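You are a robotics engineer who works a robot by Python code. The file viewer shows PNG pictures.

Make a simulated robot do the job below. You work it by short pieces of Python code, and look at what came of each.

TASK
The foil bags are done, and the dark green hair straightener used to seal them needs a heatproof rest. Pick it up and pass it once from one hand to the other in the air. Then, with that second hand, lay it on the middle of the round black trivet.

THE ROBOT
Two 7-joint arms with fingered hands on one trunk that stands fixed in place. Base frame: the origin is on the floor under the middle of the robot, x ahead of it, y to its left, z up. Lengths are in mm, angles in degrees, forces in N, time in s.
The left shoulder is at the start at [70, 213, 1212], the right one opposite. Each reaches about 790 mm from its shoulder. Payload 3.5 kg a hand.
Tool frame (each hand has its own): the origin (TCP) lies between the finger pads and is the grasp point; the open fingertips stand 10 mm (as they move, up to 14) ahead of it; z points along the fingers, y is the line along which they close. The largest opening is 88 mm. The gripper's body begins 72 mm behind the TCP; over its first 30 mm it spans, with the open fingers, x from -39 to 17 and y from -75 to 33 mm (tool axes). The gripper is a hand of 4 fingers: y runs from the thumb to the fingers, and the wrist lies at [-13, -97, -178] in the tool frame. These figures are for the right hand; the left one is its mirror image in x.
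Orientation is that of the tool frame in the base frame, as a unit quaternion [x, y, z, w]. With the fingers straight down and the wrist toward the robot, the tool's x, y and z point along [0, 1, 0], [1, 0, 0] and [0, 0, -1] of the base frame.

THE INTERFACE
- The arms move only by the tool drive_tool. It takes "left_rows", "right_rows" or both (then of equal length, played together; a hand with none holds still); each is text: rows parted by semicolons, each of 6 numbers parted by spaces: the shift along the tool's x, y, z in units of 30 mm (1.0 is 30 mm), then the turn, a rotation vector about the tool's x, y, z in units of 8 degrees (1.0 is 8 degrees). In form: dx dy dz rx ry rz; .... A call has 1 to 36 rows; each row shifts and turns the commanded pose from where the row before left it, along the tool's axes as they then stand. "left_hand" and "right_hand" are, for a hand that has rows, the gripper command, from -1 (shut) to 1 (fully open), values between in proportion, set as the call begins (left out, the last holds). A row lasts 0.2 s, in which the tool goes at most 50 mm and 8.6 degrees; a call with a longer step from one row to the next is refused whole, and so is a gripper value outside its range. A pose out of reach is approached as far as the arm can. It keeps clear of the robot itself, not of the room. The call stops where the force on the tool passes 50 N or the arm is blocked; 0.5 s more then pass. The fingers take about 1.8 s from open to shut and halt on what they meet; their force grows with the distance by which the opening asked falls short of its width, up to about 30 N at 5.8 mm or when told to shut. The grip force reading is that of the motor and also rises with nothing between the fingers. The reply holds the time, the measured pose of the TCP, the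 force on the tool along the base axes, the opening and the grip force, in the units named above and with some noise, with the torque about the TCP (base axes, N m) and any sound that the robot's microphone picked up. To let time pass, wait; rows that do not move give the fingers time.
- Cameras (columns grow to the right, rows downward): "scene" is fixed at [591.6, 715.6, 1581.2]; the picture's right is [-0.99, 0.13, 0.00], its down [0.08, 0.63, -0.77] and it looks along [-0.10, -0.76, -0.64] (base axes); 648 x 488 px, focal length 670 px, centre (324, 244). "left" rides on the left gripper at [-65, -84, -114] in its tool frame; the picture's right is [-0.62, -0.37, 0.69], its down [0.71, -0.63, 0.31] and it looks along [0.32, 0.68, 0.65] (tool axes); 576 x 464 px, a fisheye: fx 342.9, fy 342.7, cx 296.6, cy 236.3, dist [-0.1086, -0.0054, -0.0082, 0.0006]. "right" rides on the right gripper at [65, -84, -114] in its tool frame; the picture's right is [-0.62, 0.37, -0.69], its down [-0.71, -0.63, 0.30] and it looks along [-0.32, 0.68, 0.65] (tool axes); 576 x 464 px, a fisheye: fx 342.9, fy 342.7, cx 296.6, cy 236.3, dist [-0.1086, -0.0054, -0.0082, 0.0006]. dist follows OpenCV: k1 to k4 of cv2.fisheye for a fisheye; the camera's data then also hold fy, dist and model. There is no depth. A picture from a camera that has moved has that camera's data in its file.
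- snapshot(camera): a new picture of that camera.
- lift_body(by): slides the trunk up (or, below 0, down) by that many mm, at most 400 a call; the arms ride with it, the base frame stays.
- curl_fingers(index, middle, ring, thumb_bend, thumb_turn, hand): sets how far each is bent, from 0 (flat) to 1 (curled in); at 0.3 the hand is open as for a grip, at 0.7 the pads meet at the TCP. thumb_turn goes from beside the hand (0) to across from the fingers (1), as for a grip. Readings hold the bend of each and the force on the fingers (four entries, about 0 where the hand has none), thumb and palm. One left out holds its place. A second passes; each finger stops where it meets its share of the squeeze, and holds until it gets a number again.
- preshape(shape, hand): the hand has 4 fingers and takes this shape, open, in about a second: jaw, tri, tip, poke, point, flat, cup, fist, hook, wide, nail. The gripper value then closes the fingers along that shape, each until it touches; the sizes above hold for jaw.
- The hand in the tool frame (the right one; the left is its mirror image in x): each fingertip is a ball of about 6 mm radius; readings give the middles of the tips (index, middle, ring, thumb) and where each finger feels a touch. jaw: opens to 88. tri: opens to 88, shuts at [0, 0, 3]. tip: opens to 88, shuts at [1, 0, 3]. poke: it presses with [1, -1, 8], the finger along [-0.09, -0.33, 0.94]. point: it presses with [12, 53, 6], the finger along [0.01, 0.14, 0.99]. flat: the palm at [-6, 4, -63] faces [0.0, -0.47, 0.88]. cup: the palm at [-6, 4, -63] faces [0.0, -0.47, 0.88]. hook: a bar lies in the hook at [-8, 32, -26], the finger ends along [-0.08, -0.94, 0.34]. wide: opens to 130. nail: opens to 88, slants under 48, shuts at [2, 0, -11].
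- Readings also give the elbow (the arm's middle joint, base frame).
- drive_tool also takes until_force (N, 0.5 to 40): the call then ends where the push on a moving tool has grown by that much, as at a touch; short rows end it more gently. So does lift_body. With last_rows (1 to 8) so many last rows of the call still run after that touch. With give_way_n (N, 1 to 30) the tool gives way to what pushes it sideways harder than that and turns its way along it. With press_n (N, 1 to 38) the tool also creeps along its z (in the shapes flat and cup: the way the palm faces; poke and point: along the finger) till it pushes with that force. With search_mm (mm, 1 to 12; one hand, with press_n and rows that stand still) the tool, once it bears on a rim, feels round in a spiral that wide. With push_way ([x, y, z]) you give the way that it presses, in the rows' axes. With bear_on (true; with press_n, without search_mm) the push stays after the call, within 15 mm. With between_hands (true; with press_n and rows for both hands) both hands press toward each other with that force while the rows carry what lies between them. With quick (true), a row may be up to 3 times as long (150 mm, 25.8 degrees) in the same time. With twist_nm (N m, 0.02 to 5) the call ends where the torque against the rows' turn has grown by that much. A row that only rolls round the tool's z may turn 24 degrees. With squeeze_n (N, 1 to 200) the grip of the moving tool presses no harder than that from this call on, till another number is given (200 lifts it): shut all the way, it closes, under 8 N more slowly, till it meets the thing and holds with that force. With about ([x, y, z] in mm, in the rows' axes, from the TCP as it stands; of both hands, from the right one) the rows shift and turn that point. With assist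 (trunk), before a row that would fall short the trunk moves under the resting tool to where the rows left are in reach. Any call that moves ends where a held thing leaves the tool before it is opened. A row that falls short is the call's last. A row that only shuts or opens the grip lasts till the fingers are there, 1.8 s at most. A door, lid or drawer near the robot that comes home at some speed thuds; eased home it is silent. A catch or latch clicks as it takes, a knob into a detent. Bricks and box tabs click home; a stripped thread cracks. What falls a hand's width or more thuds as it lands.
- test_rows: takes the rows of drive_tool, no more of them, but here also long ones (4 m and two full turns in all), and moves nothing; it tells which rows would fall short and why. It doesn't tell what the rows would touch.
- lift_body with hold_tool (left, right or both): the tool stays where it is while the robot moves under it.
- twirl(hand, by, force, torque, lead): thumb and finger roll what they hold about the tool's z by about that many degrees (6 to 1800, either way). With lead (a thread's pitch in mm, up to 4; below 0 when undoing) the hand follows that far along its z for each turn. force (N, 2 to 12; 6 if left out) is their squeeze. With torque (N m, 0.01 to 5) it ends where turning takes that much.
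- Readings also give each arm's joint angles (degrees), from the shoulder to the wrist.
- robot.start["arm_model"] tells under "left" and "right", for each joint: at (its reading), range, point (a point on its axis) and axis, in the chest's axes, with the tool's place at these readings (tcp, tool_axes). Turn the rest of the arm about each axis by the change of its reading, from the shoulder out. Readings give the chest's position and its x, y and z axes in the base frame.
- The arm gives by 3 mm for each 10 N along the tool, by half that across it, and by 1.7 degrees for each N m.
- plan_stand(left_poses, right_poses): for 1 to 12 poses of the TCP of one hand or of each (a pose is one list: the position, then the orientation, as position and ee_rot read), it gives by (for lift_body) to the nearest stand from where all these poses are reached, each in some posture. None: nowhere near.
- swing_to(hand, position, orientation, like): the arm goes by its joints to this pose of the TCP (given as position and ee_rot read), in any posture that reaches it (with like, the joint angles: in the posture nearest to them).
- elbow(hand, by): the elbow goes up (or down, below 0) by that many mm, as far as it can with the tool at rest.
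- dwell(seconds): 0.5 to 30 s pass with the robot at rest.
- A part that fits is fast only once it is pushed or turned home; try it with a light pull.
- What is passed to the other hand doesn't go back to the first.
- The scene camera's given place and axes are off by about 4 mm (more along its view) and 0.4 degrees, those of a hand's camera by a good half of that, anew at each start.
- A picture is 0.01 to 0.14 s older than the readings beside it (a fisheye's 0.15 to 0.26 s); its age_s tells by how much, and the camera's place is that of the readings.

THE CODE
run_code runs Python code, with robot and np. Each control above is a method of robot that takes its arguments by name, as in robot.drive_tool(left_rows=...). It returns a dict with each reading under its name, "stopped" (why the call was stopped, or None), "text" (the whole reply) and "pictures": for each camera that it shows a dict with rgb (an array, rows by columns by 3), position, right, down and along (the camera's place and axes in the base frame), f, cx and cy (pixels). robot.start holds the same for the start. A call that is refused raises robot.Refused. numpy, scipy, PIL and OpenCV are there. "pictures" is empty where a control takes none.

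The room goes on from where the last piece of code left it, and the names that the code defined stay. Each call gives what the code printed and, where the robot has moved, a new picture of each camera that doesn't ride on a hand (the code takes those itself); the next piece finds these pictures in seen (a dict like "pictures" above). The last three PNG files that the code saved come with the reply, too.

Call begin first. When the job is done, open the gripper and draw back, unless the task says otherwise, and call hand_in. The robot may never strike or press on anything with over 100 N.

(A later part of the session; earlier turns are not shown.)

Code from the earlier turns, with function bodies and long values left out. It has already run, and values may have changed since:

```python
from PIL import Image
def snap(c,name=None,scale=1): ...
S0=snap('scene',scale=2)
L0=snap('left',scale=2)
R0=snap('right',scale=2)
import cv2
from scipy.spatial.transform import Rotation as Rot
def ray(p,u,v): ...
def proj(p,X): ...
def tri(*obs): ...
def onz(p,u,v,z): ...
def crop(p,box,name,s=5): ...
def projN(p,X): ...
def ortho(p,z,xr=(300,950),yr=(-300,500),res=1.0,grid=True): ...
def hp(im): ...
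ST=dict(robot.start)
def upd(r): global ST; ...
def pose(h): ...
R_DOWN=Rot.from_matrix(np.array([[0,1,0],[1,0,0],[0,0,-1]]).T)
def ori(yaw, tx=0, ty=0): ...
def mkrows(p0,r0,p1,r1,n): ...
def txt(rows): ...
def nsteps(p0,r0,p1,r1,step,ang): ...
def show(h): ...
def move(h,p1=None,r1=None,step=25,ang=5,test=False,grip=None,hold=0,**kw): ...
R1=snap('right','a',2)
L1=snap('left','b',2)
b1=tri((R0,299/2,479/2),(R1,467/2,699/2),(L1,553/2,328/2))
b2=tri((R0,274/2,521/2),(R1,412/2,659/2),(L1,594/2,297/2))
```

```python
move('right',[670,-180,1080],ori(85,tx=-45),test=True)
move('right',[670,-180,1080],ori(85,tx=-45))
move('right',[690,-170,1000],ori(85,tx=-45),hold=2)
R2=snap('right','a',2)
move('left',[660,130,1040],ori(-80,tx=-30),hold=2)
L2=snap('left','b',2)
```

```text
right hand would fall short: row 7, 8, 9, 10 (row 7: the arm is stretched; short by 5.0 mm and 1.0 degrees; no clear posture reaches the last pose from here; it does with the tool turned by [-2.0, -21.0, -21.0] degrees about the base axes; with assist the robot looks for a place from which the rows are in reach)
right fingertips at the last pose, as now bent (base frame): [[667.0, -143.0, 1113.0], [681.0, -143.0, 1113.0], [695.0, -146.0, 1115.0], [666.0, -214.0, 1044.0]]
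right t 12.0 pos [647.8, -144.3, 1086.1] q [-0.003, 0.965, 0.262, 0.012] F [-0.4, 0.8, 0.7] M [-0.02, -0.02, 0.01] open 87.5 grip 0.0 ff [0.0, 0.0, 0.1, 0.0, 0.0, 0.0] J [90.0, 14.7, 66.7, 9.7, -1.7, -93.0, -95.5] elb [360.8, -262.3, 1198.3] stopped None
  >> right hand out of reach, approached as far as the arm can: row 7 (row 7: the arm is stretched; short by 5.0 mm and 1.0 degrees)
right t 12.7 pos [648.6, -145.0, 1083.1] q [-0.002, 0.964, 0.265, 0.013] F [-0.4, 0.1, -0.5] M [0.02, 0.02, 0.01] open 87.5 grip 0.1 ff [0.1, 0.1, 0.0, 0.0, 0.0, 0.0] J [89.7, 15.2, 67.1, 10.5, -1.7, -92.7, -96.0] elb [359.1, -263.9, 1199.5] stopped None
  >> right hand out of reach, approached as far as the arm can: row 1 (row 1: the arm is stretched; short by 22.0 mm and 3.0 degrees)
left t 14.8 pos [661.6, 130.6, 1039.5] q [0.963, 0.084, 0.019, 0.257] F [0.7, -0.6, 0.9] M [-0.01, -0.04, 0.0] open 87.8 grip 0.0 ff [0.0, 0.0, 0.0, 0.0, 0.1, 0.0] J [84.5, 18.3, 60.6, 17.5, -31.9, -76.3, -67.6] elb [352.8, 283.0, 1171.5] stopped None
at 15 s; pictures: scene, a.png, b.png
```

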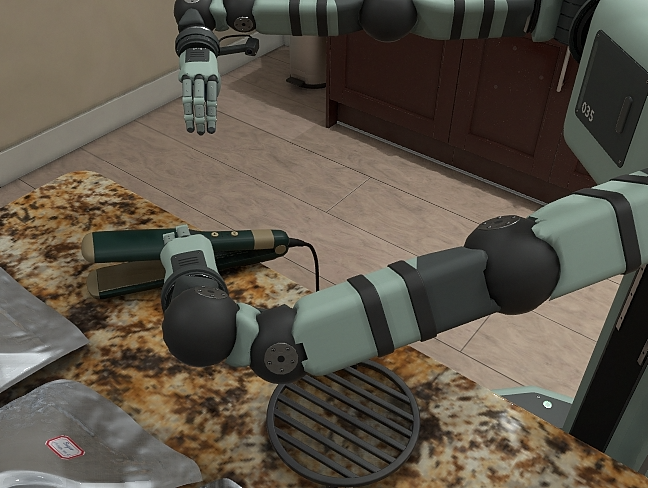

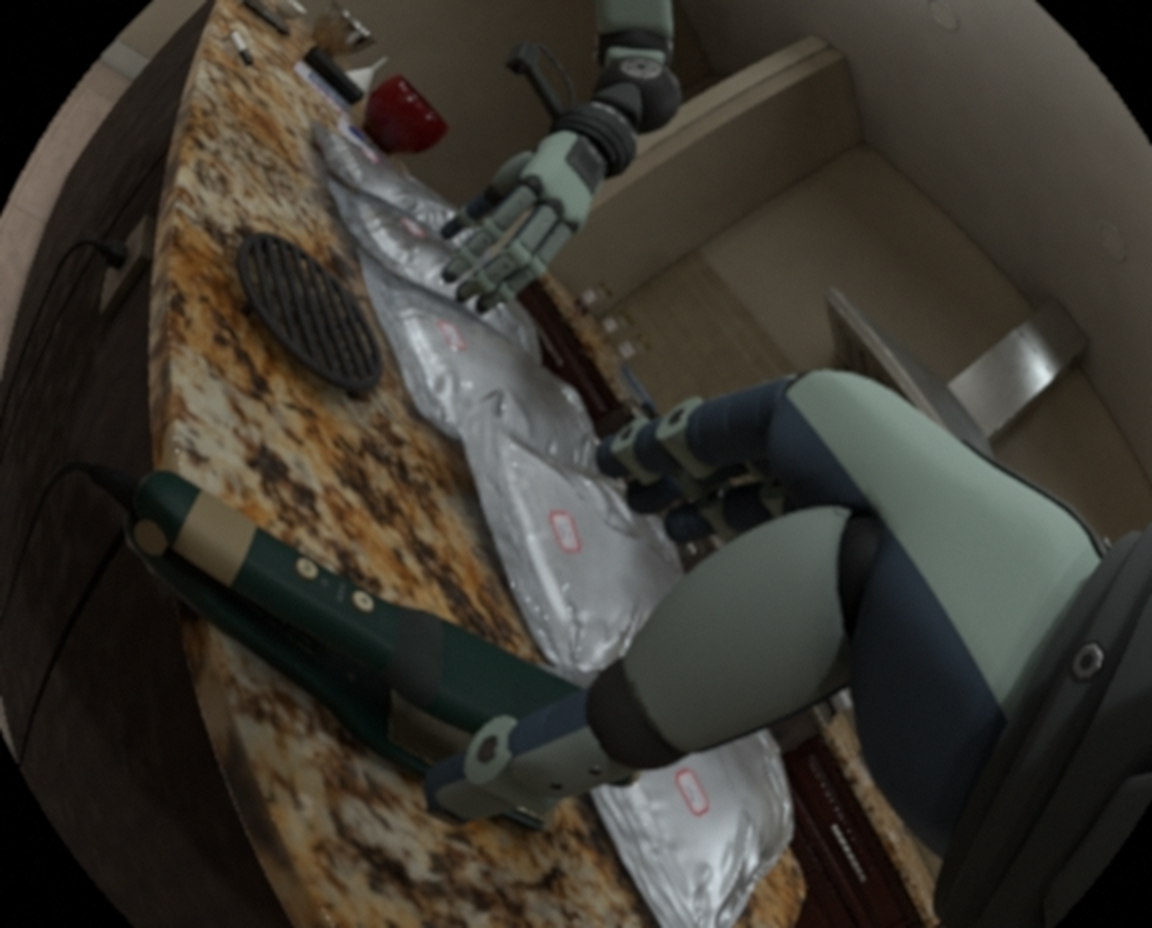

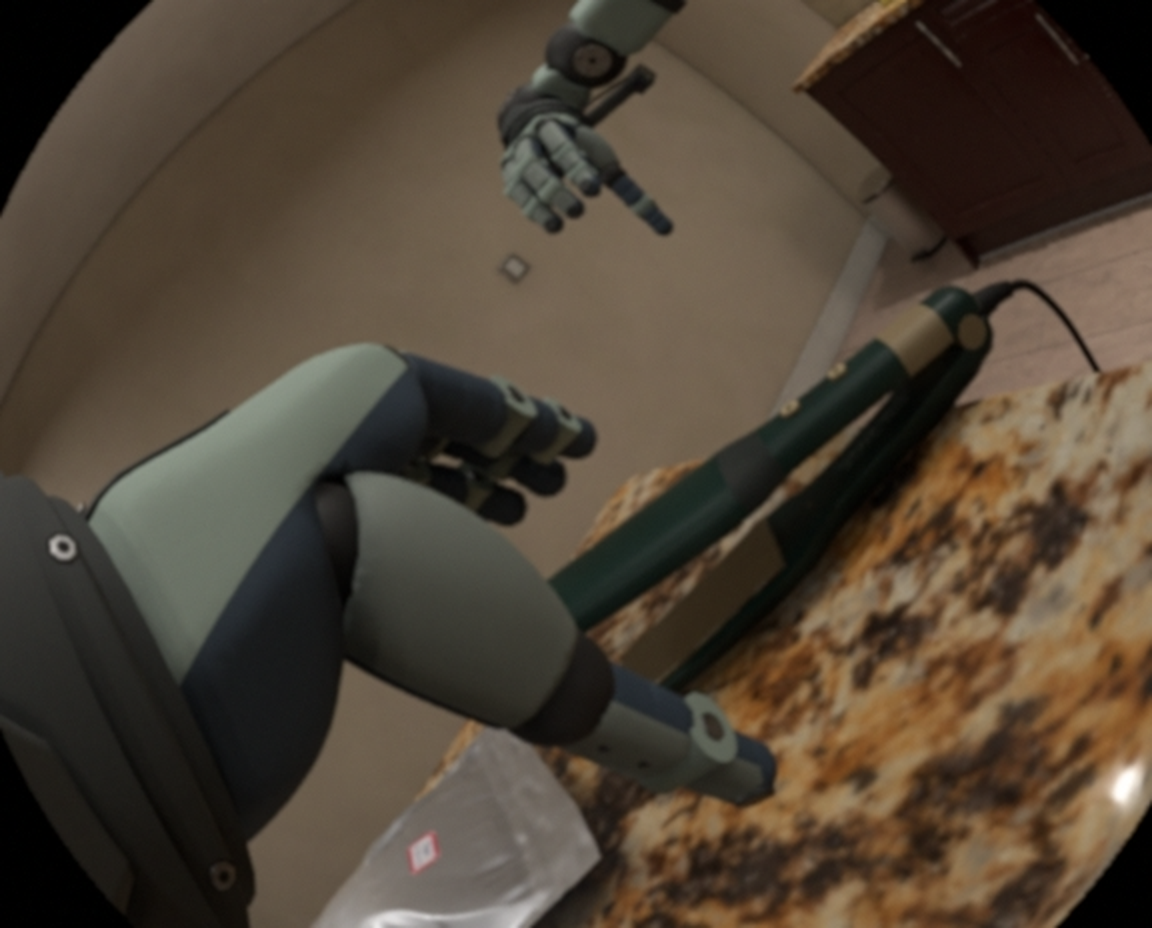

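```python
b1=tri((R0,299/2,479/2),(R1,467/2,699/2),(L1,553/2,328/2),(R2,363/2,602/2),(L2,790/2,406/2));print('btn1',b1)
b2=tri((R0,274/2,521/2),(R1,412/2,659/2),(L1,594/2,297/2),(R2,307/2,568/2),(L2,837/2,371/2));print('btn2',b2)
print('hinge L',tri((L1,726/2,262/2),(L0,380+1018/6,398/6),(L2,972/2,332/2)))
print('hinge R',tri((R2,150/2,538/2),(R1,254/2,595/2)))
print('root',tri((R0,203/2,648/2),(R1,243/2,543/2),(L1,737/2,232/2),(L2,978/2,302/2),(R2,133/2,497/2)))
print('tip',tri((R0,437/2,274/2),(R1,730/2,855/2)))
print('plug',tri((R1,335/2,172/2),(R2,113/2,253/2)))
def planeview(p,O,U,V,ur,vr,res=0.25,grid=10):
    us=np.arange(ur[0],ur[1],res);vs=np.arange(vr[1],vr[0],-res)
    Vv,Uu=np.meshgrid(vs,us,indexing='ij')
    X=np.array(O)+Uu[...,None]*np.array(U)+Vv[...,None]*np.array(V)
    uv=projN(p,X).astype(np.float32)
    im=cv2.remap(p['rgb'],uv[...,0],uv[...,1],cv2.INTER_CUBIC)
    im=(255*(im/255.)**0.55).astype(np.uint8)
    for u in range(int(np.ceil(ur[0]/grid))*grid,ur[1],grid):
        for v in range(int(np.ceil(vr[0]/grid))*grid,vr[1],grid):
            c=(int((u-ur[0])/res),int((vr[1]-v)/res));cv2.circle(im,c,1,(255,0,0),-1)
        if u%(2*grid)==0: cv2.putText(im,str(u),(int((u-ur[0])/res)-10,12),0,0.4,(255,255,0),1)
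    for v in range(int(np.ceil(vr[0]/grid))*grid,vr[1],grid): cv2.putText(im,str(v),(0,int((vr[1]-v)/res)+4),0,0.4,(255,255,0),1)
    return im
yaw0=11.0
AX=np.array([np.cos(np.radians(yaw0)),np.sin(np.radians(yaw0)),0]);LT=np.array([-AX[1],AX[0],0]);UP=np.array([0,0,1.])
O=np.array([542,-62,0.])
a=planeview(L2,O+16*LT,AX,UP,(-30,300),(900,1010));b=planeview(R2,O-16*LT,AX,UP,(-30,300),(900,1010))
Image.fromarray(np.vstack([a,b])).save('a.png')
sl=np.radians(10.5);AU=AX*np.cos(sl)+UP*np.sin(sl)
a=planeview(R0,O+UP*940,AU,LT,(-30,300),(-50,50));b=planeview(R1,O+UP*940,AU,LT,(-30,300),(-50,50))
Image.fromarray(np.vstack([a,b])).save('b.png')
```

```text
btn1 (array([649.07, -42.27, 973.03]), [2.3, 1.4, 0.4, 2.6, 2.3])
btn2 (array([621.26, -47.32, 967.5 ]), [1.9, 1.5, 0.8, 2.5, 2.3])
hinge L (array([553.81, -40.63, 936.48]), [1.3, 1.5, 1.9])
hinge R (array([563.83, -73.29, 930.26]), [0.7, 0.7])
root (array([541.79, -63.14, 930.49]), [1.2, 0.8, 0.8, 4.4, 4.3])
tip (array([821.62,  -5.73, 996.02]), [2.1, 2.1])
plug (array([311.69, 226.78, 805.93]), [1.1, 1.1])
at 15 s; pictures: a.png, b.png
```

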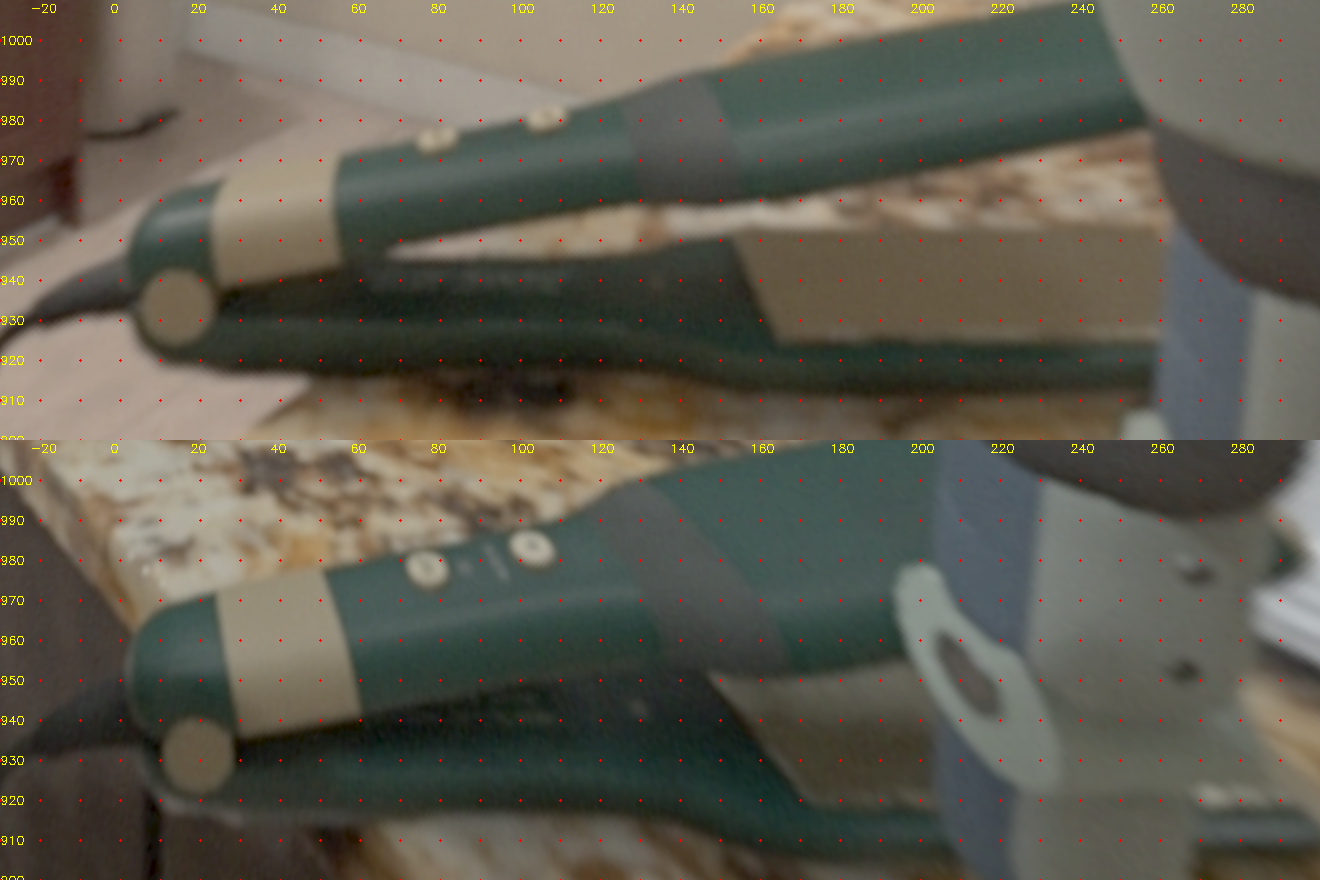

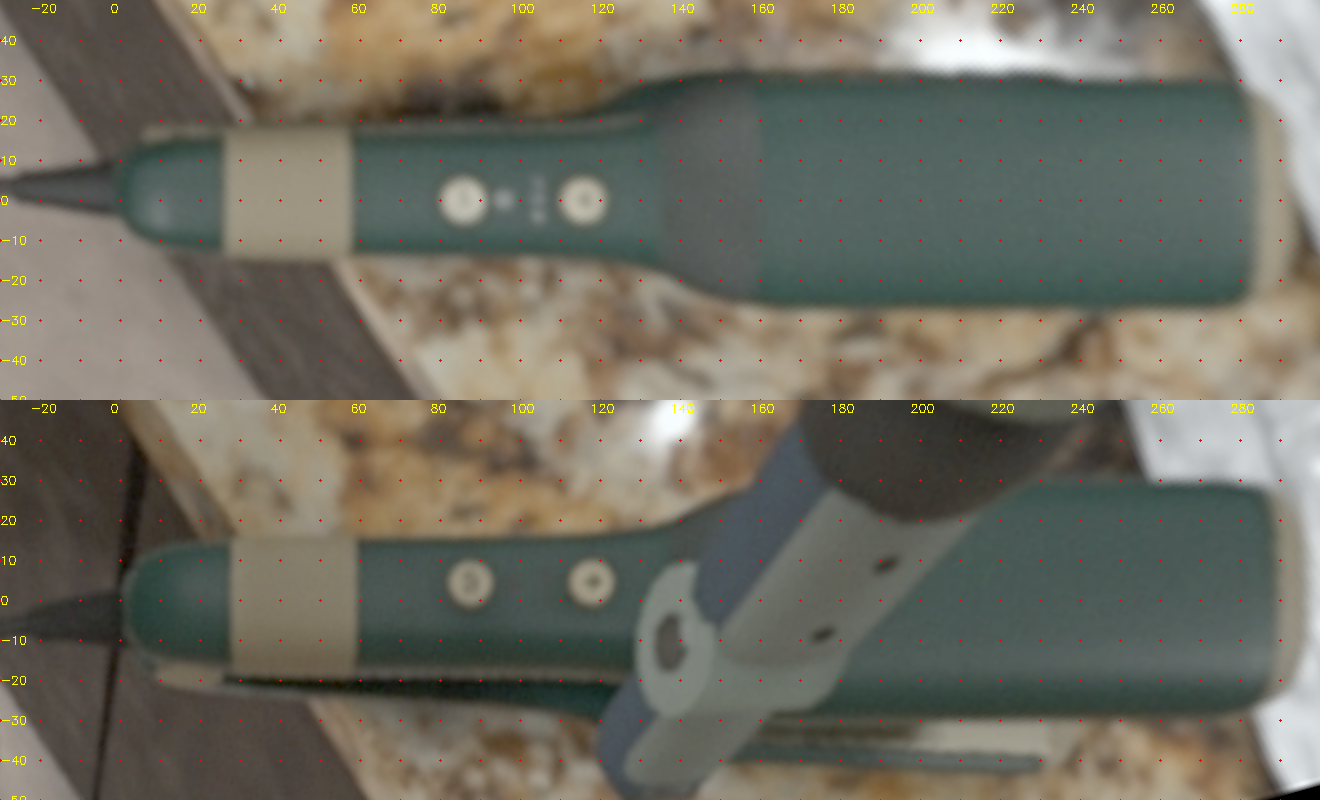

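```python
def ok(h,p1,r1,step=25,ang=5):
    p0,r0=pose(h);p1=np.array(p1,float);n=min(36,nsteps(p0,r0,p1,r1,step,ang))
    t=robot.test_rows(**{h+'_rows':txt(mkrows(p0,r0,p1,r1,n))})['text']
    good='every row is in reach' in t
    if not good: print(t)
    return good
def go(h,p1,r1=None,**kw):
    r1=pose(h)[1] if r1 is None else r1
    if not ok(h,p1,r1): raise RuntimeError('not in reach')
    return move(h,p1,r1,**kw)
def grip(h,g,n=1,**kw):
    r=upd(robot.drive_tool(**{h+'_rows':txt([[0]*6]*n),h+'_hand':g},**kw));show(h);print('   tips',ST[h+'_fingertips'],'bend',ST[h+'_bend']);return r
for ty in (-10,10): print(ty,ori(101,ty=ty).apply([0,0,1]),ori(-79,ty=ty).apply([0,0,1]))
go('left',[590,190,1050],ori(-85,tx=-25),hold=2)
P=O+55*AX+UP*1040
go('right',P,ori(101),hold=2)
for g in (0.3,-0.1,-0.3,-0.45):
    grip('right',g,n=3)
L3=snap('left','a',2);R3=snap('right','b',2)
```

```text
-10 [ 0.17  0.03 -0.98] [-0.17 -0.03 -0.98]
10 [-0.17 -0.03 -0.98] [ 0.17  0.03 -0.98]
left t 16.9 pos [588.2, 189.4, 1050.3] q [0.975, 0.044, 0.009, 0.216] F [-0.3, 0.1, 0.2] M [0.03, -0.01, 0.0] open 87.8 grip 0.1 ff [0.0, 0.0, 0.0, 0.1, 0.1, 0.0] J [98.6, 30.4, 26.4, 39.1, -73.1, -60.3, -40.2] elb [333.3, 350.7, 1221.8] stopped None
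right t 19.1 pos [594.0, -51.0, 1041.1] q [-0.092, 0.996, -0.003, 0.0] F [1.0, -0.9, 0.2] M [0.02, -0.03, -0.01] open 87.5 grip 0.1 ff [0.1, 0.0, 0.0, 0.0, 0.1, 0.0] J [112.3, 7.9, 31.7, 52.4, -11.3, -65.9, -83.5] elb [352.2, -239.9, 1300.5] stopped None
right t 20.6 pos [593.8, -50.6, 1041.2] q [-0.092, 0.996, -0.003, 0.0] F [-0.3, 0.3, 0.7] M [0.01, 0.03, 0.0] open 56.8 grip 0.0 ff [0.0, 0.0, 0.0, 0.1, 0.1, 0.0] J [112.3, 8.0, 31.7, 52.4, -11.3, -65.9, -83.5] elb [352.8, -238.4, 1299.9] stopped None
   tips [[4.9, 34.2, 3.4], [-9.3, 34.8, 3.0], [-23.0, 35.0, -0.4], [0.1, -35.0, 3.2]] bend [0.45, 0.44, 0.44, 0.44, 0.99]
right t 22.1 pos [593.8, -50.6, 1041.2] q [-0.092, 0.996, -0.003, 0.0] F [-1.1, 0.0, 1.0] M [-0.01, -0.01, 0.01] open 39.5 grip 0.0 ff [0.0, 0.1, 0.0, 0.0, 0.0, 0.0] J [112.3, 8.0, 31.7, 52.4, -11.3, -65.9, -83.5] elb [352.8, -238.4, 1299.9] stopped None
   tips [[5.0, 26.4, 3.1], [-9.4, 26.3, 2.4], [-23.2, 26.0, -0.4], [0.1, -26.3, 2.3]] bend [0.52, 0.52, 0.52, 0.51, 1.0]
right t 23.4 pos [593.8, -50.6, 1041.2] q [-0.092, 0.996, -0.003, 0.0] F [-0.4, 0.5, -0.9] M [-0.03, 0.05, 0.02] open 29.0 grip 0.1 ff [0.1, 0.0, 0.0, 0.0, 0.0, 0.0] J [112.3, 8.0, 31.7, 52.4, -11.3, -65.9, -83.5] elb [352.8, -238.4, 1299.9] stopped None
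   tips [[4.8, 21.4, 3.9], [-8.8, 20.8, 3.8], [-23.1, 21.5, -0.2], [-0.4, -21.7, 2.7]] bend [0.56, 0.56, 0.56, 0.57, 1.0]
right t 24.4 pos [593.8, -50.6, 1041.2] q [-0.092, 0.996, -0.003, 0.0] F [0.3, 0.0, 0.1] M [0.0, -0.02, -0.01] open 26.4 grip 0.1 ff [0.1, 0.0, 0.1, 0.0, 0.0, 0.1] J [112.3, 8.0, 31.7, 52.4, -11.3, -65.9, -83.5] elb [352.8, -238.4, 1299.9] stopped None
   tips [[5.1, 17.9, 2.7], [-9.4, 17.9, 3.0], [-22.4, 19.0, 0.0], [0.1, -18.6, 2.1]] bend [0.59, 0.59, 0.59, 0.57, 1.0]
at 24 s; pictures: scene, a.png, b.png
```

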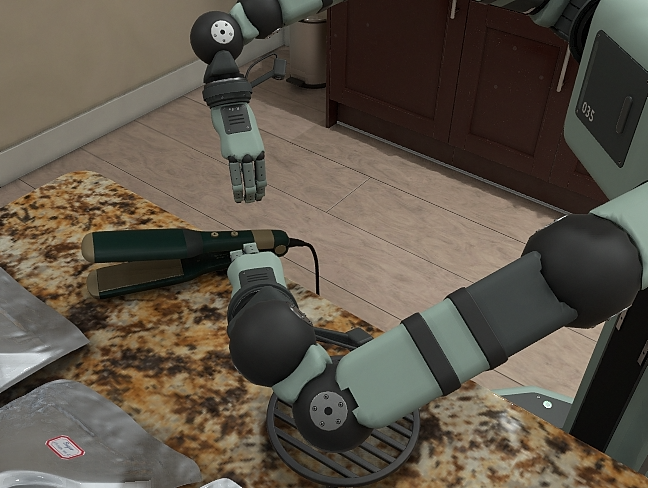

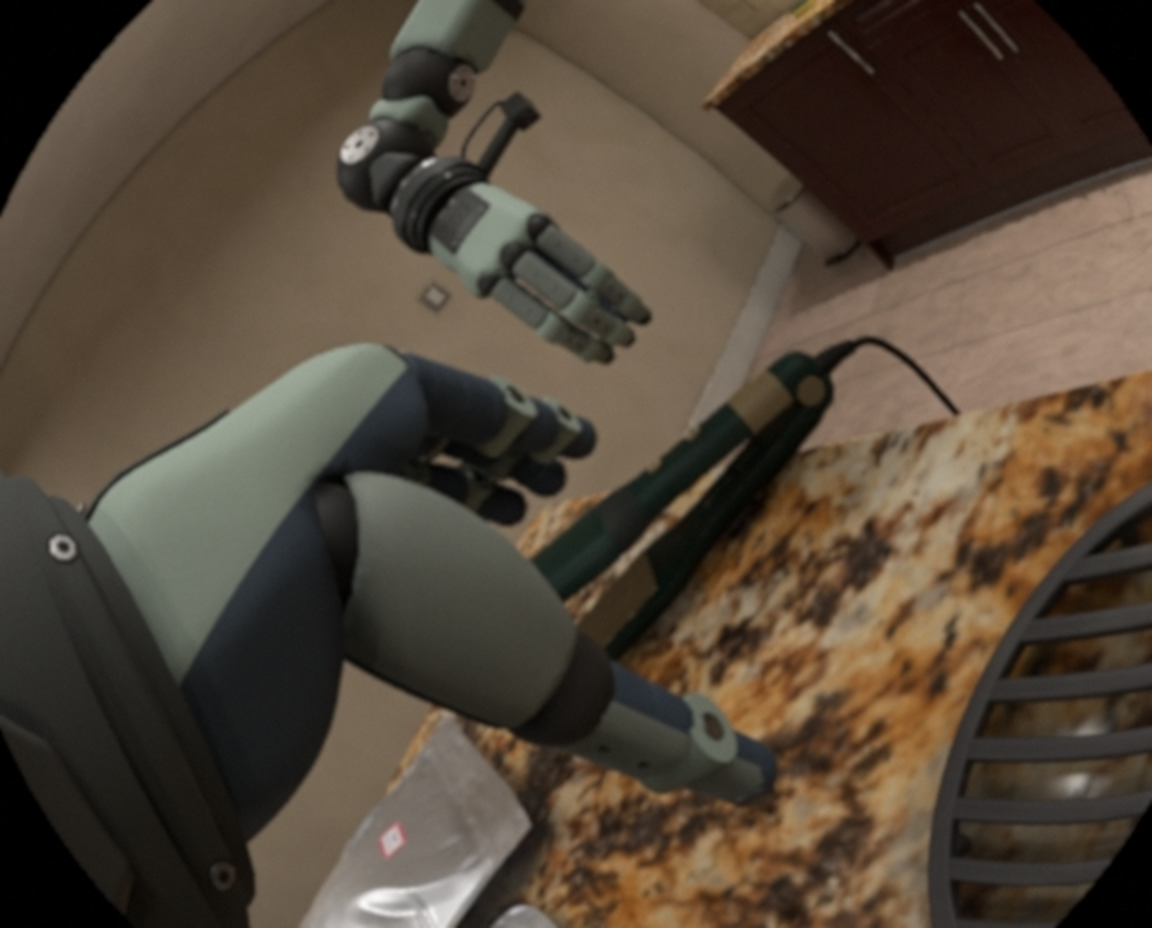

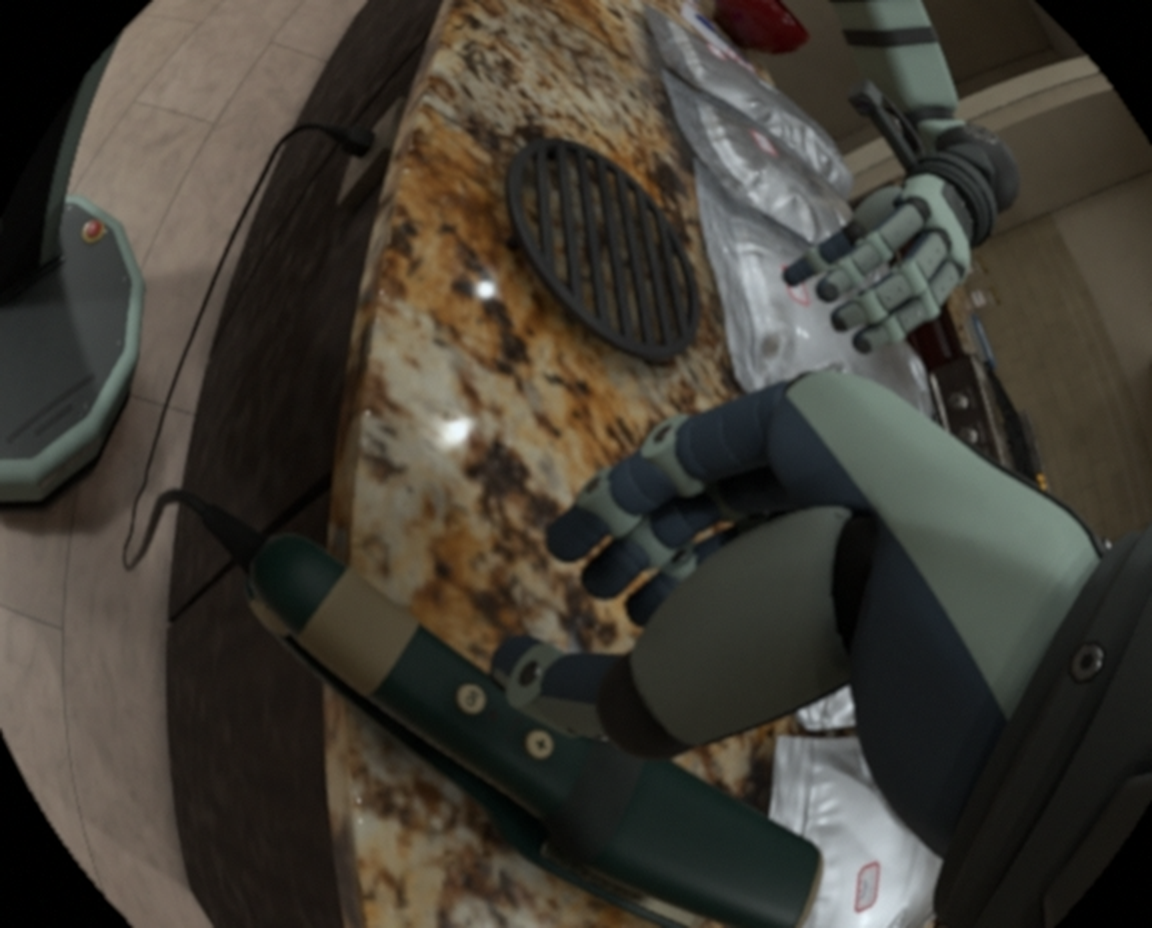

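```python
def test2(wr,wl,n_each=6):
    rows={}
    for h,w in (('right',wr),('left',wl)):
        p,r=pose(h);rr=[]
        for (p1,r1) in w:
            p1=np.array(p1,float);rr+=mkrows(p,r,p1,r1,n_each);p,r=p1,r1
        rows[h+'_rows']=txt(rr)
    return robot.test_rows(**rows)['text']
hy=5;ax=np.array([np.cos(np.radians(hy)),np.sin(np.radians(hy)),0])
PR=np.array([500,45,1060.])
for sp in (50,58,66):
  for tr,tl in ((0,0),(-10,0),(-10,-10),(-20,0)):
    PL=PR+sp*ax+UP*15
    rr=ori(90+hy,ty=tr);rl=ori(-90+hy,ty=tl)
    t=test2([(pose('right')[0],pose('right')[1]),(PR,rr),(PR,rr),(PR,rr)],[(PL+ax*30+[0,130,90],rl),(PL+ax*30+[0,130,90],rl),(PL+ax*5+[0,0,60],rl),(PL,rl)])
    print(sp,tr,tl,t.split('right fingertips')[0].split('left fingertips')[0][:400])
```

```text
50 0 0 every row is in reach

50 -10 0 every row is in reach

50 -10 -10 every row is in reach

50 -20 0 every row is in reach

58 0 0 every row is in reach

58 -10 0 every row is in reach

58 -10 -10 every row is in reach

58 -20 0 every row is in reach

66 0 0 every row is in reach

66 -10 0 every row is in reach

66 -10 -10 every row is in reach

66 -20 0 every row is in reach
at 24 s; pictures: scene
```

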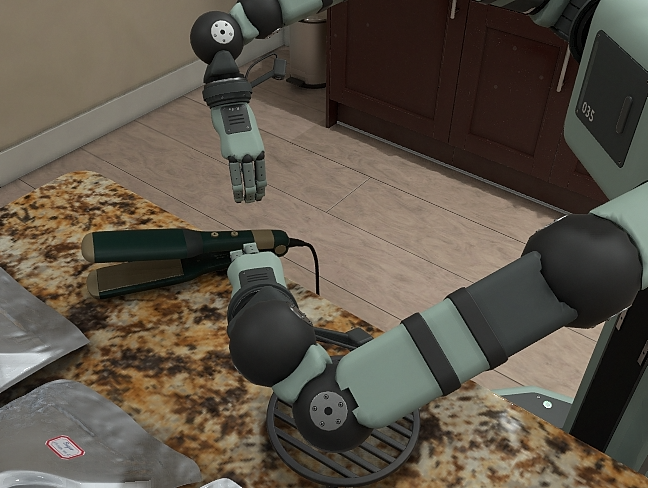

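```python
print(tri((R0,299/2,479/2),(R1,467/2,699/2),(R2,363/2,602/2),(R3,540/2,744/2)),tri((R0,274/2,521/2),(R1,412/2,659/2),(R2,307/2,568/2),(R3,471/2,698/2)))
grip('right',0.5,n=2)
RG=ori(101,ty=-6)
G1=O+54*AX+UP*941
go('right',G1+UP*45,RG,step=15,hold=2)
go('right',G1,RG,step=8,hold=2,until_force=4)
R4=snap('right','a',2);L4=snap('left','b',2)
```

```text
(array([651.36, -40.03, 970.37]), [2.4, 0.4, 1.0, 1.8]) (array([623.16, -45.49, 965.18]), [2.2, 0.4, 0.9, 1.5])
right t 25.8 pos [593.8, -50.6, 1041.2] q [-0.092, 0.996, -0.003, 0.0] F [0.4, -0.4, 0.5] M [0.0, -0.02, 0.0] open 63.5 grip 0.0 ff [0.1, 0.0, 0.1, 0.0, 0.0, 0.0] J [112.3, 8.0, 31.7, 52.4, -11.3, -65.9, -83.5] elb [352.8, -238.4, 1299.9] stopped None
   tips [[4.7, 39.0, 3.0], [-8.6, 39.1, 3.0], [-23.2, 38.6, -0.1], [0.3, -40.0, 2.3]] bend [0.4, 0.4, 0.4, 0.42, 0.99]
right t 27.2 pos [594.9, -51.3, 984.7] q [-0.099, 0.994, 0.007, 0.052] F [0.8, -0.9, 0.3] M [-0.02, 0.0, -0.03] open 63.5 grip 0.1 ff [0.1, 0.0, 0.0, 0.1, 0.0, 0.0] J [110.1, 9.0, 27.4, 59.5, -15.2, -53.0, -89.2] elb [355.5, -247.7, 1288.3] stopped None
right t 29.9 pos [594.5, -52.8, 940.8] q [-0.094, 0.994, 0.008, 0.052] F [-0.4, -1.2, 0.2] M [-0.01, 0.0, -0.04] open 63.5 grip 0.1 ff [0.0, 0.1, 0.0, 0.0, 0.0, 0.0] J [104.7, 8.2, 26.3, 57.0, -16.1, -50.3, -90.7] elb [361.6, -242.1, 1261.1] stopped None
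at 30 s; pictures: scene, a.png, b.png
```

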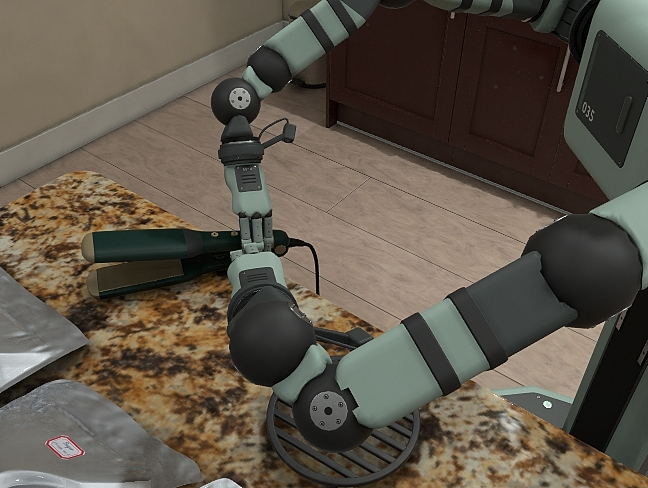

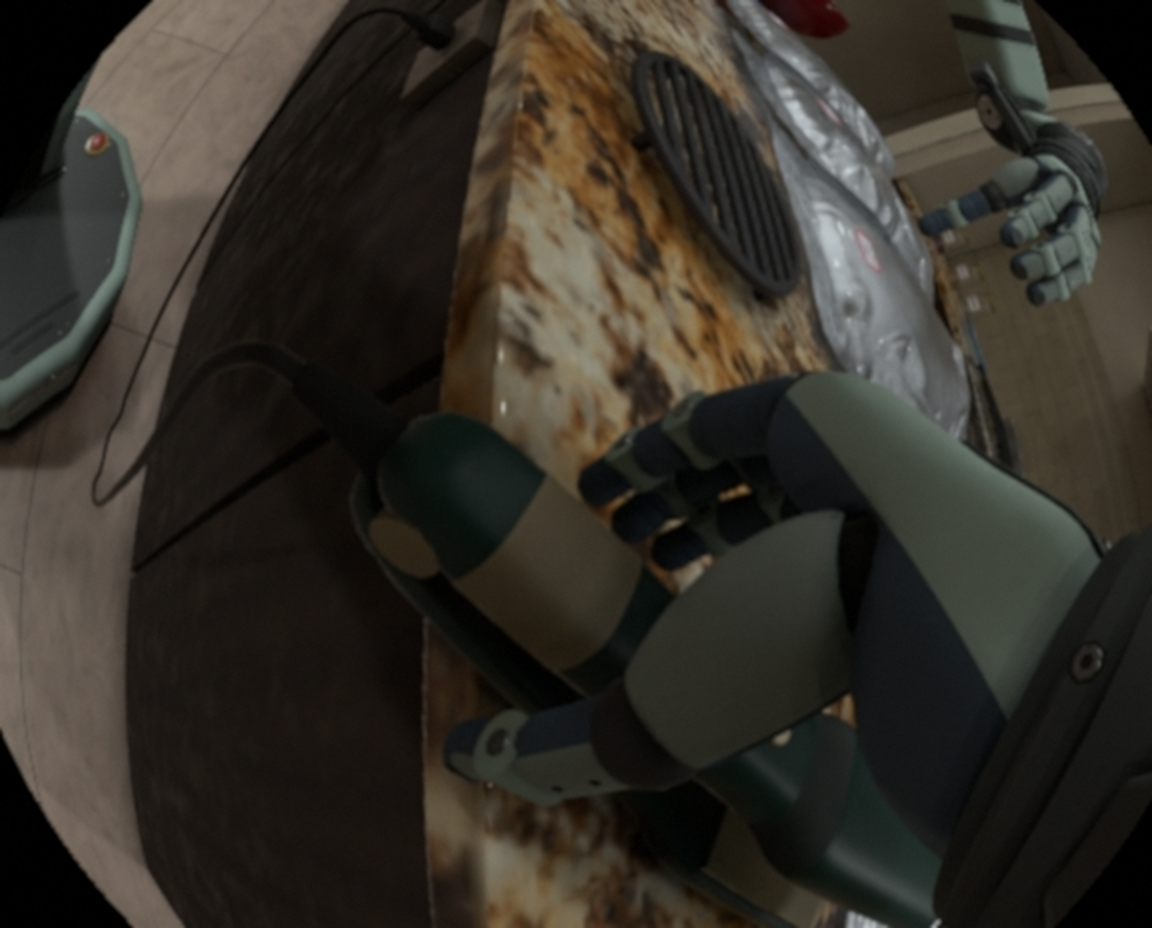

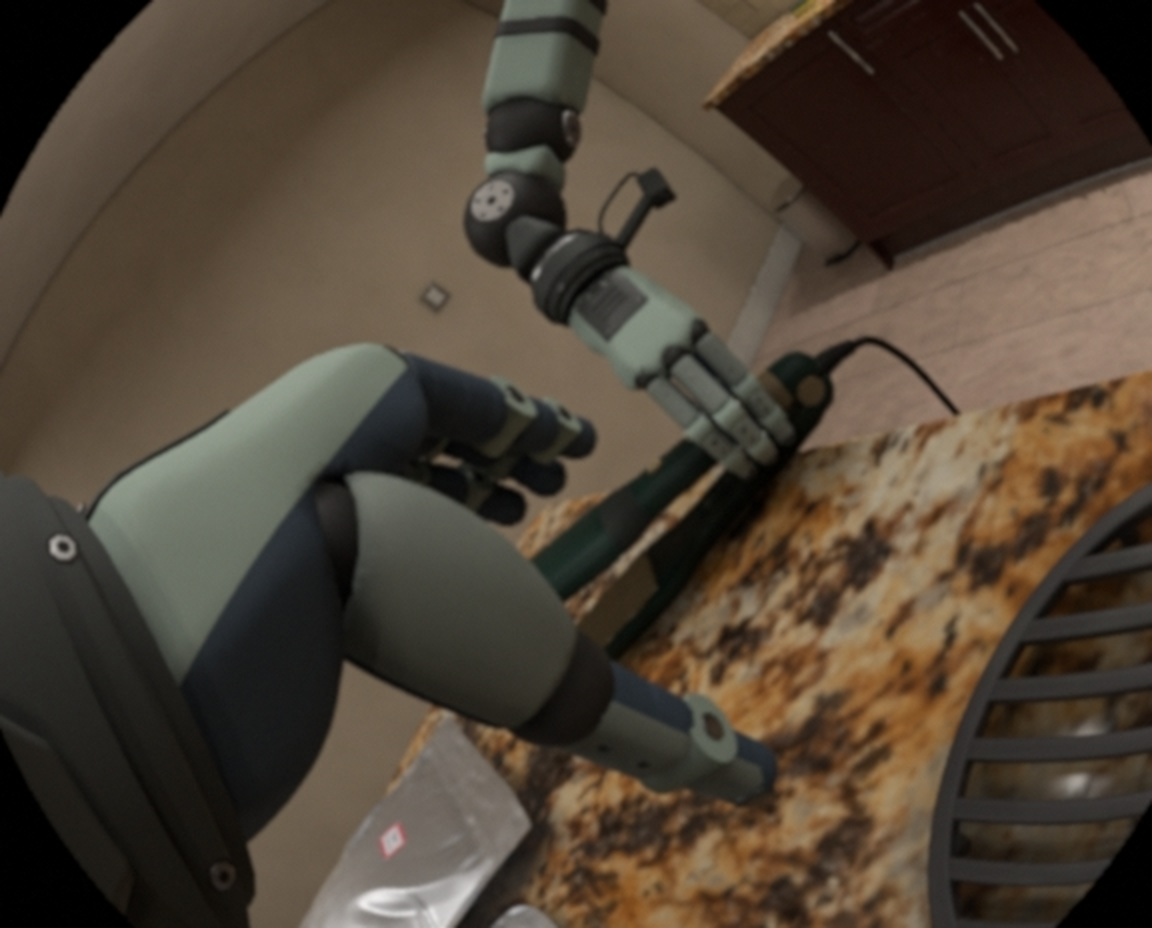

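```python
go('right',G1+LT*0.5,RG,hold=2)
grip('right',-0.1,n=2)
r=grip('right',-1,n=6)
print(r['text'])
R5=snap('right','a',2);L5=snap('left');crop(L5,(280,120,440,280),'b',6)
```

```text
right t 30.8 pos [594.0, -52.4, 943.0] q [-0.094, 0.994, 0.002, 0.049] F [-0.9, -0.2, -0.7] M [-0.02, -0.02, -0.01] open 63.5 grip 0.1 ff [0.1, 0.1, 0.0, 0.0, 0.1, 0.0] J [104.7, 7.7, 26.2, 56.6, -15.8, -50.7, -90.4] elb [360.6, -238.7, 1263.7] stopped None
right t 32.2 pos [594.0, -52.4, 943.1] q [-0.094, 0.994, 0.002, 0.05] F [0.5, 0.3, -0.4] M [-0.01, -0.01, 0.01] open 39.1 grip 0.0 ff [0.0, 0.1, 0.0, 0.0, 0.0, 0.0] J [104.7, 7.7, 26.2, 56.6, -15.8, -50.7, -90.4] elb [360.6, -238.7, 1263.7] stopped None
   tips [[5.1, 25.8, 3.2], [-8.8, 26.1, 2.2], [-22.6, 28.4, 2.1], [-0.3, -26.6, 2.5]] bend [0.52, 0.52, 0.51, 0.52, 1.0]
right t 35.3 pos [594.3, -52.4, 943.5] q [-0.095, 0.995, 0.003, 0.044] F [-0.1, -0.2, -0.2] M [-0.09, 0.37, -0.01] open 18.3 grip 30.4 ff [46.9, 5.8, 5.5, 0.0, 26.7, 0.0] J [104.5, 7.6, 26.4, 55.9, -15.6, -51.6, -90.0] elb [362.8, -237.3, 1261.3] stopped None
   tips [[5.2, 13.8, 2.6], [-9.8, 11.1, 1.8], [-23.3, 16.1, -0.1], [0.0, -16.1, 1.3]] bend [0.64, 0.66, 0.62, 0.6, 1.0]
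time: 35.3
left_position: [587.6, 190.0, 1050.6]
left_ee_rot: [0.975, 0.044, 0.009, 0.217]
left_wrist_force: [-0.2, 0.1, -0.6]
left_mean force: [-0.09, -0.21, 0.08]
left_moment: [-0.02, -0.02, -0.01]
left_opening: 87.8
left_grip_force: 0.1
left_shape: jaw
left_bend: [0.3, 0.3, 0.3, 0.3, 0.97]
left_finger forces: [0.0, 0.0, 0.0, 0.0, 0.0, 0.0]
left_fingertips: [[-5.2, 49.2, 1.9], [9.5, 49.7, 3.3], [22.7, 49.8, 0.2], [-0.2, -50.4, 1.5]]
left_joint angles: [98.4, 30.4, 26.1, 39.1, -73.3, -60.0, -40.3]
left_elbow: [332.0, 349.9, 1225.6]
right_position: [594.3, -52.4, 943.5]
right_ee_rot: [-0.095, 0.995, 0.003, 0.044]
right_wrist_force: [-0.1, -0.2, -0.2]
right_mean force: [0.01, 0.2, 0.02]
right_moment: [-0.09, 0.37, -0.01]
right_opening: 18.3
right_grip_force: 30.4
right_shape: jaw
right_bend: [0.64, 0.66, 0.62, 0.6, 1.0]
right_finger forces: [46.9, 5.8, 5.5, 0.0, 26.7, 0.0]
right_fingertips: [[5.2, 13.8, 2.6], [-9.8, 11.1, 1.8], [-23.3, 16.1, -0.1], [0.0, -16.1, 1.3]]
right_touch: [[6.7, 15.2, 1.5], [-8.4, 17.0, -4.8], [-23.0, 17.9, -6.8], [0.1, -15.0, -3.1]]
right_joint angles: [104.5, 7.6, 26.4, 55.9, -15.6, -51.6, -90.0]
right_elbow: [362.8, -237.3, 1261.3]
right joints allow a turn about the tool's z of: [160.0, -30.0]
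trunk travel left (down, up): [-775.0, 65.0]
chest position: [6.1, 1.4, 1212.7]
chest axes: [[1.0, 0.0, -0.005], [0.0, 1.0, -0.0008], [0.005, 0.0008, 1.0]]
at 36 s; pictures: scene, a.png, left.png, b.png
```

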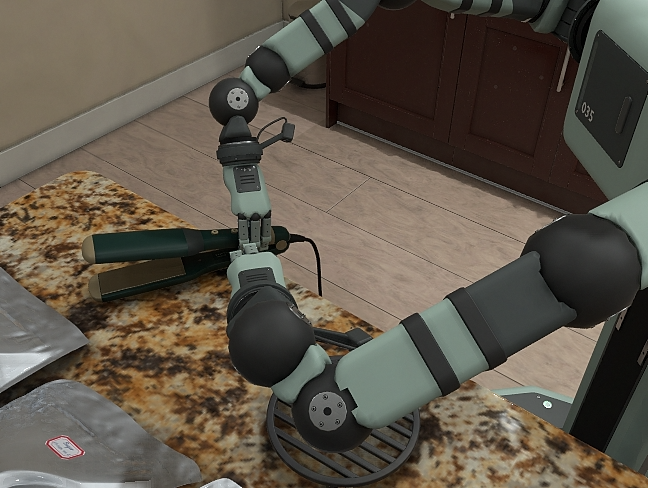

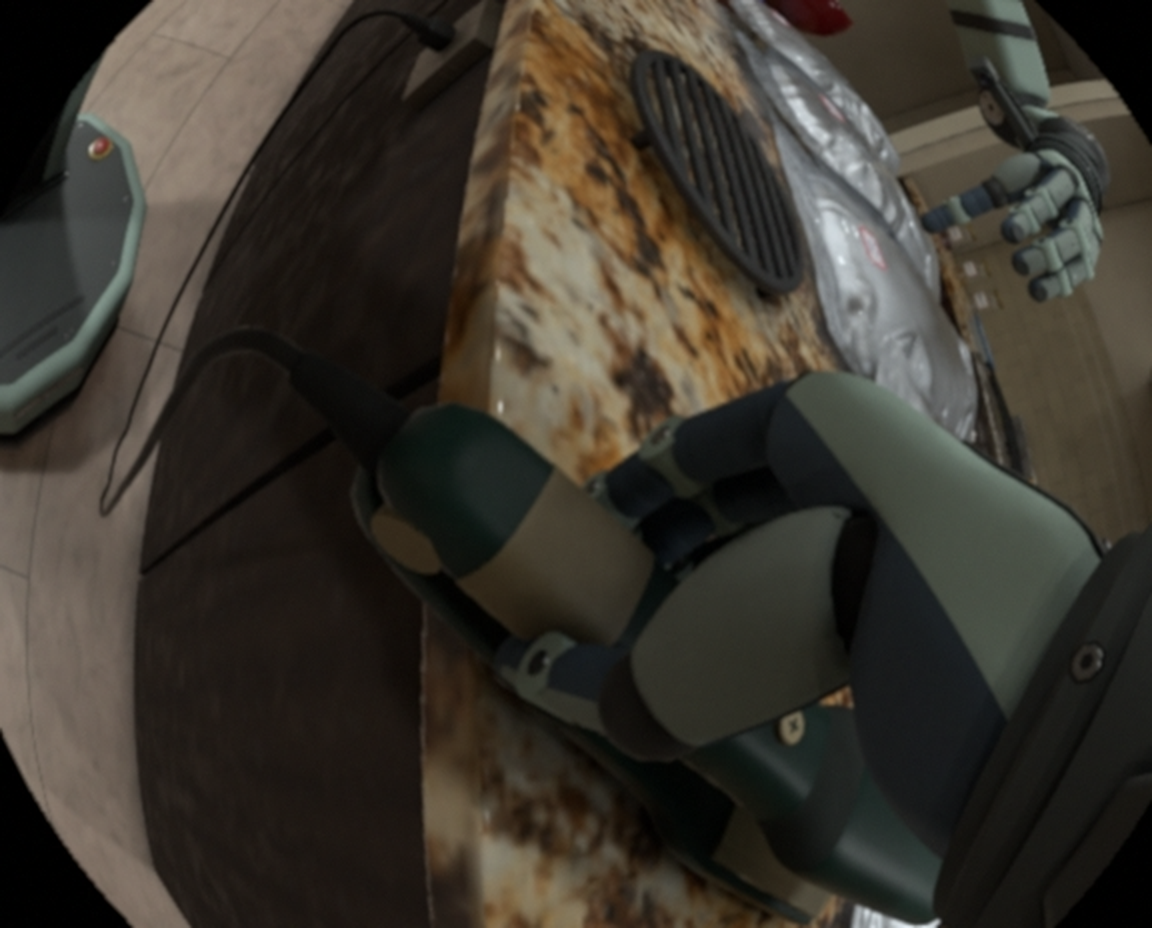

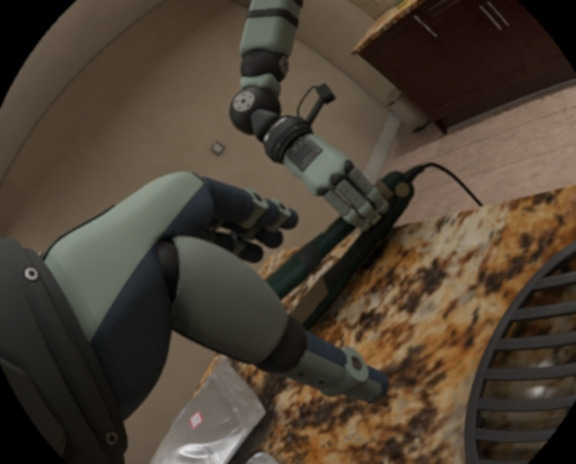

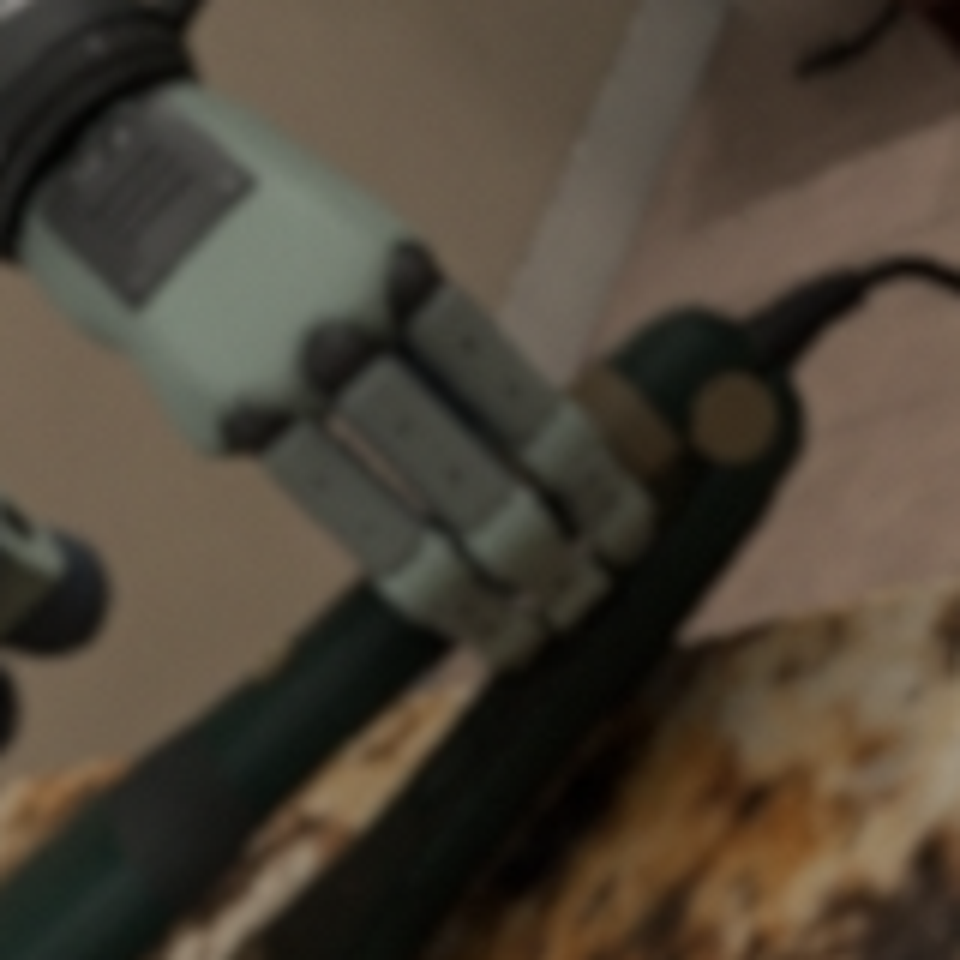

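```python
def rel(h,d,n=4,hold=3,**kw):
    p,r=pose(h);rows=mkrows(p,r,p+np.array(d,float),r,n)+[[0]*6]*hold
    res=upd(robot.drive_tool(**{h+'_rows':txt(rows)},**kw));show(h);print('   meanF',res.get(h+'_mean force'),'touch',res.get(h+'_touch'));return res
rel('right',[0,0,5],n=3)
rel('right',[0,0,7],n=4)
rel('right',[0,0,10],n=4)
R6=snap('right','a',2);L6=snap('left','b',2)
```

```text
right t 38.6 pos [593.5, -51.1, 948.0] q [-0.094, 0.994, 0.005, 0.05] F [0.6, 0.5, -3.4] M [-0.1, 0.35, 0.01] open 18.1 grip 30.2 ff [51.5, 5.9, 6.6, 0.1, 27.3, 0.0] J [105.6, 8.0, 26.2, 57.6, -16.0, -50.6, -90.2] elb [362.3, -241.2, 1266.3] stopped None
   meanF [0.11, 0.15, -4.2] touch [[7.1, 16.7, 1.4], [-9.1, 17.1, -5.4], [-22.9, 18.2, -5.4], [1.1, -15.1, -2.8]]
right t 40.1 pos [594.4, -51.8, 953.2] q [-0.094, 0.994, 0.005, 0.05] F [-1.0, 0.1, -4.7] M [-0.1, 0.36, 0.02] open 18.2 grip 30.1 ff [52.3, 6.4, 9.5, 0.0, 28.5, 0.1] J [106.6, 8.2, 26.2, 58.3, -16.0, -50.7, -89.8] elb [355.5, -240.7, 1271.7] stopped None
   meanF [-0.37, -0.16, -3.94] touch [[8.8, 15.3, 3.5], [-9.6, 17.0, -5.0], [-23.0, 18.3, -5.9], [1.2, -14.9, -2.9]]
right t 41.7 pos [594.5, -50.6, 966.3] q [-0.094, 0.994, 0.005, 0.05] F [1.0, 0.1, -3.5] M [-0.11, 0.36, 0.0] open 18.2 grip 29.7 ff [52.0, 6.5, 9.5, 0.0, 28.5, 0.1] J [107.8, 8.2, 26.4, 58.4, -15.9, -51.5, -89.2] elb [358.5, -242.7, 1277.6] stopped None
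   meanF [-0.02, 0.15, -3.99] touch [[9.1, 14.6, 2.8], [-9.9, 17.3, -5.4], [-24.1, 17.4, -6.0], [0.9, -15.5, -3.0]]
at 42 s; pictures: scene, a.png, b.png
```

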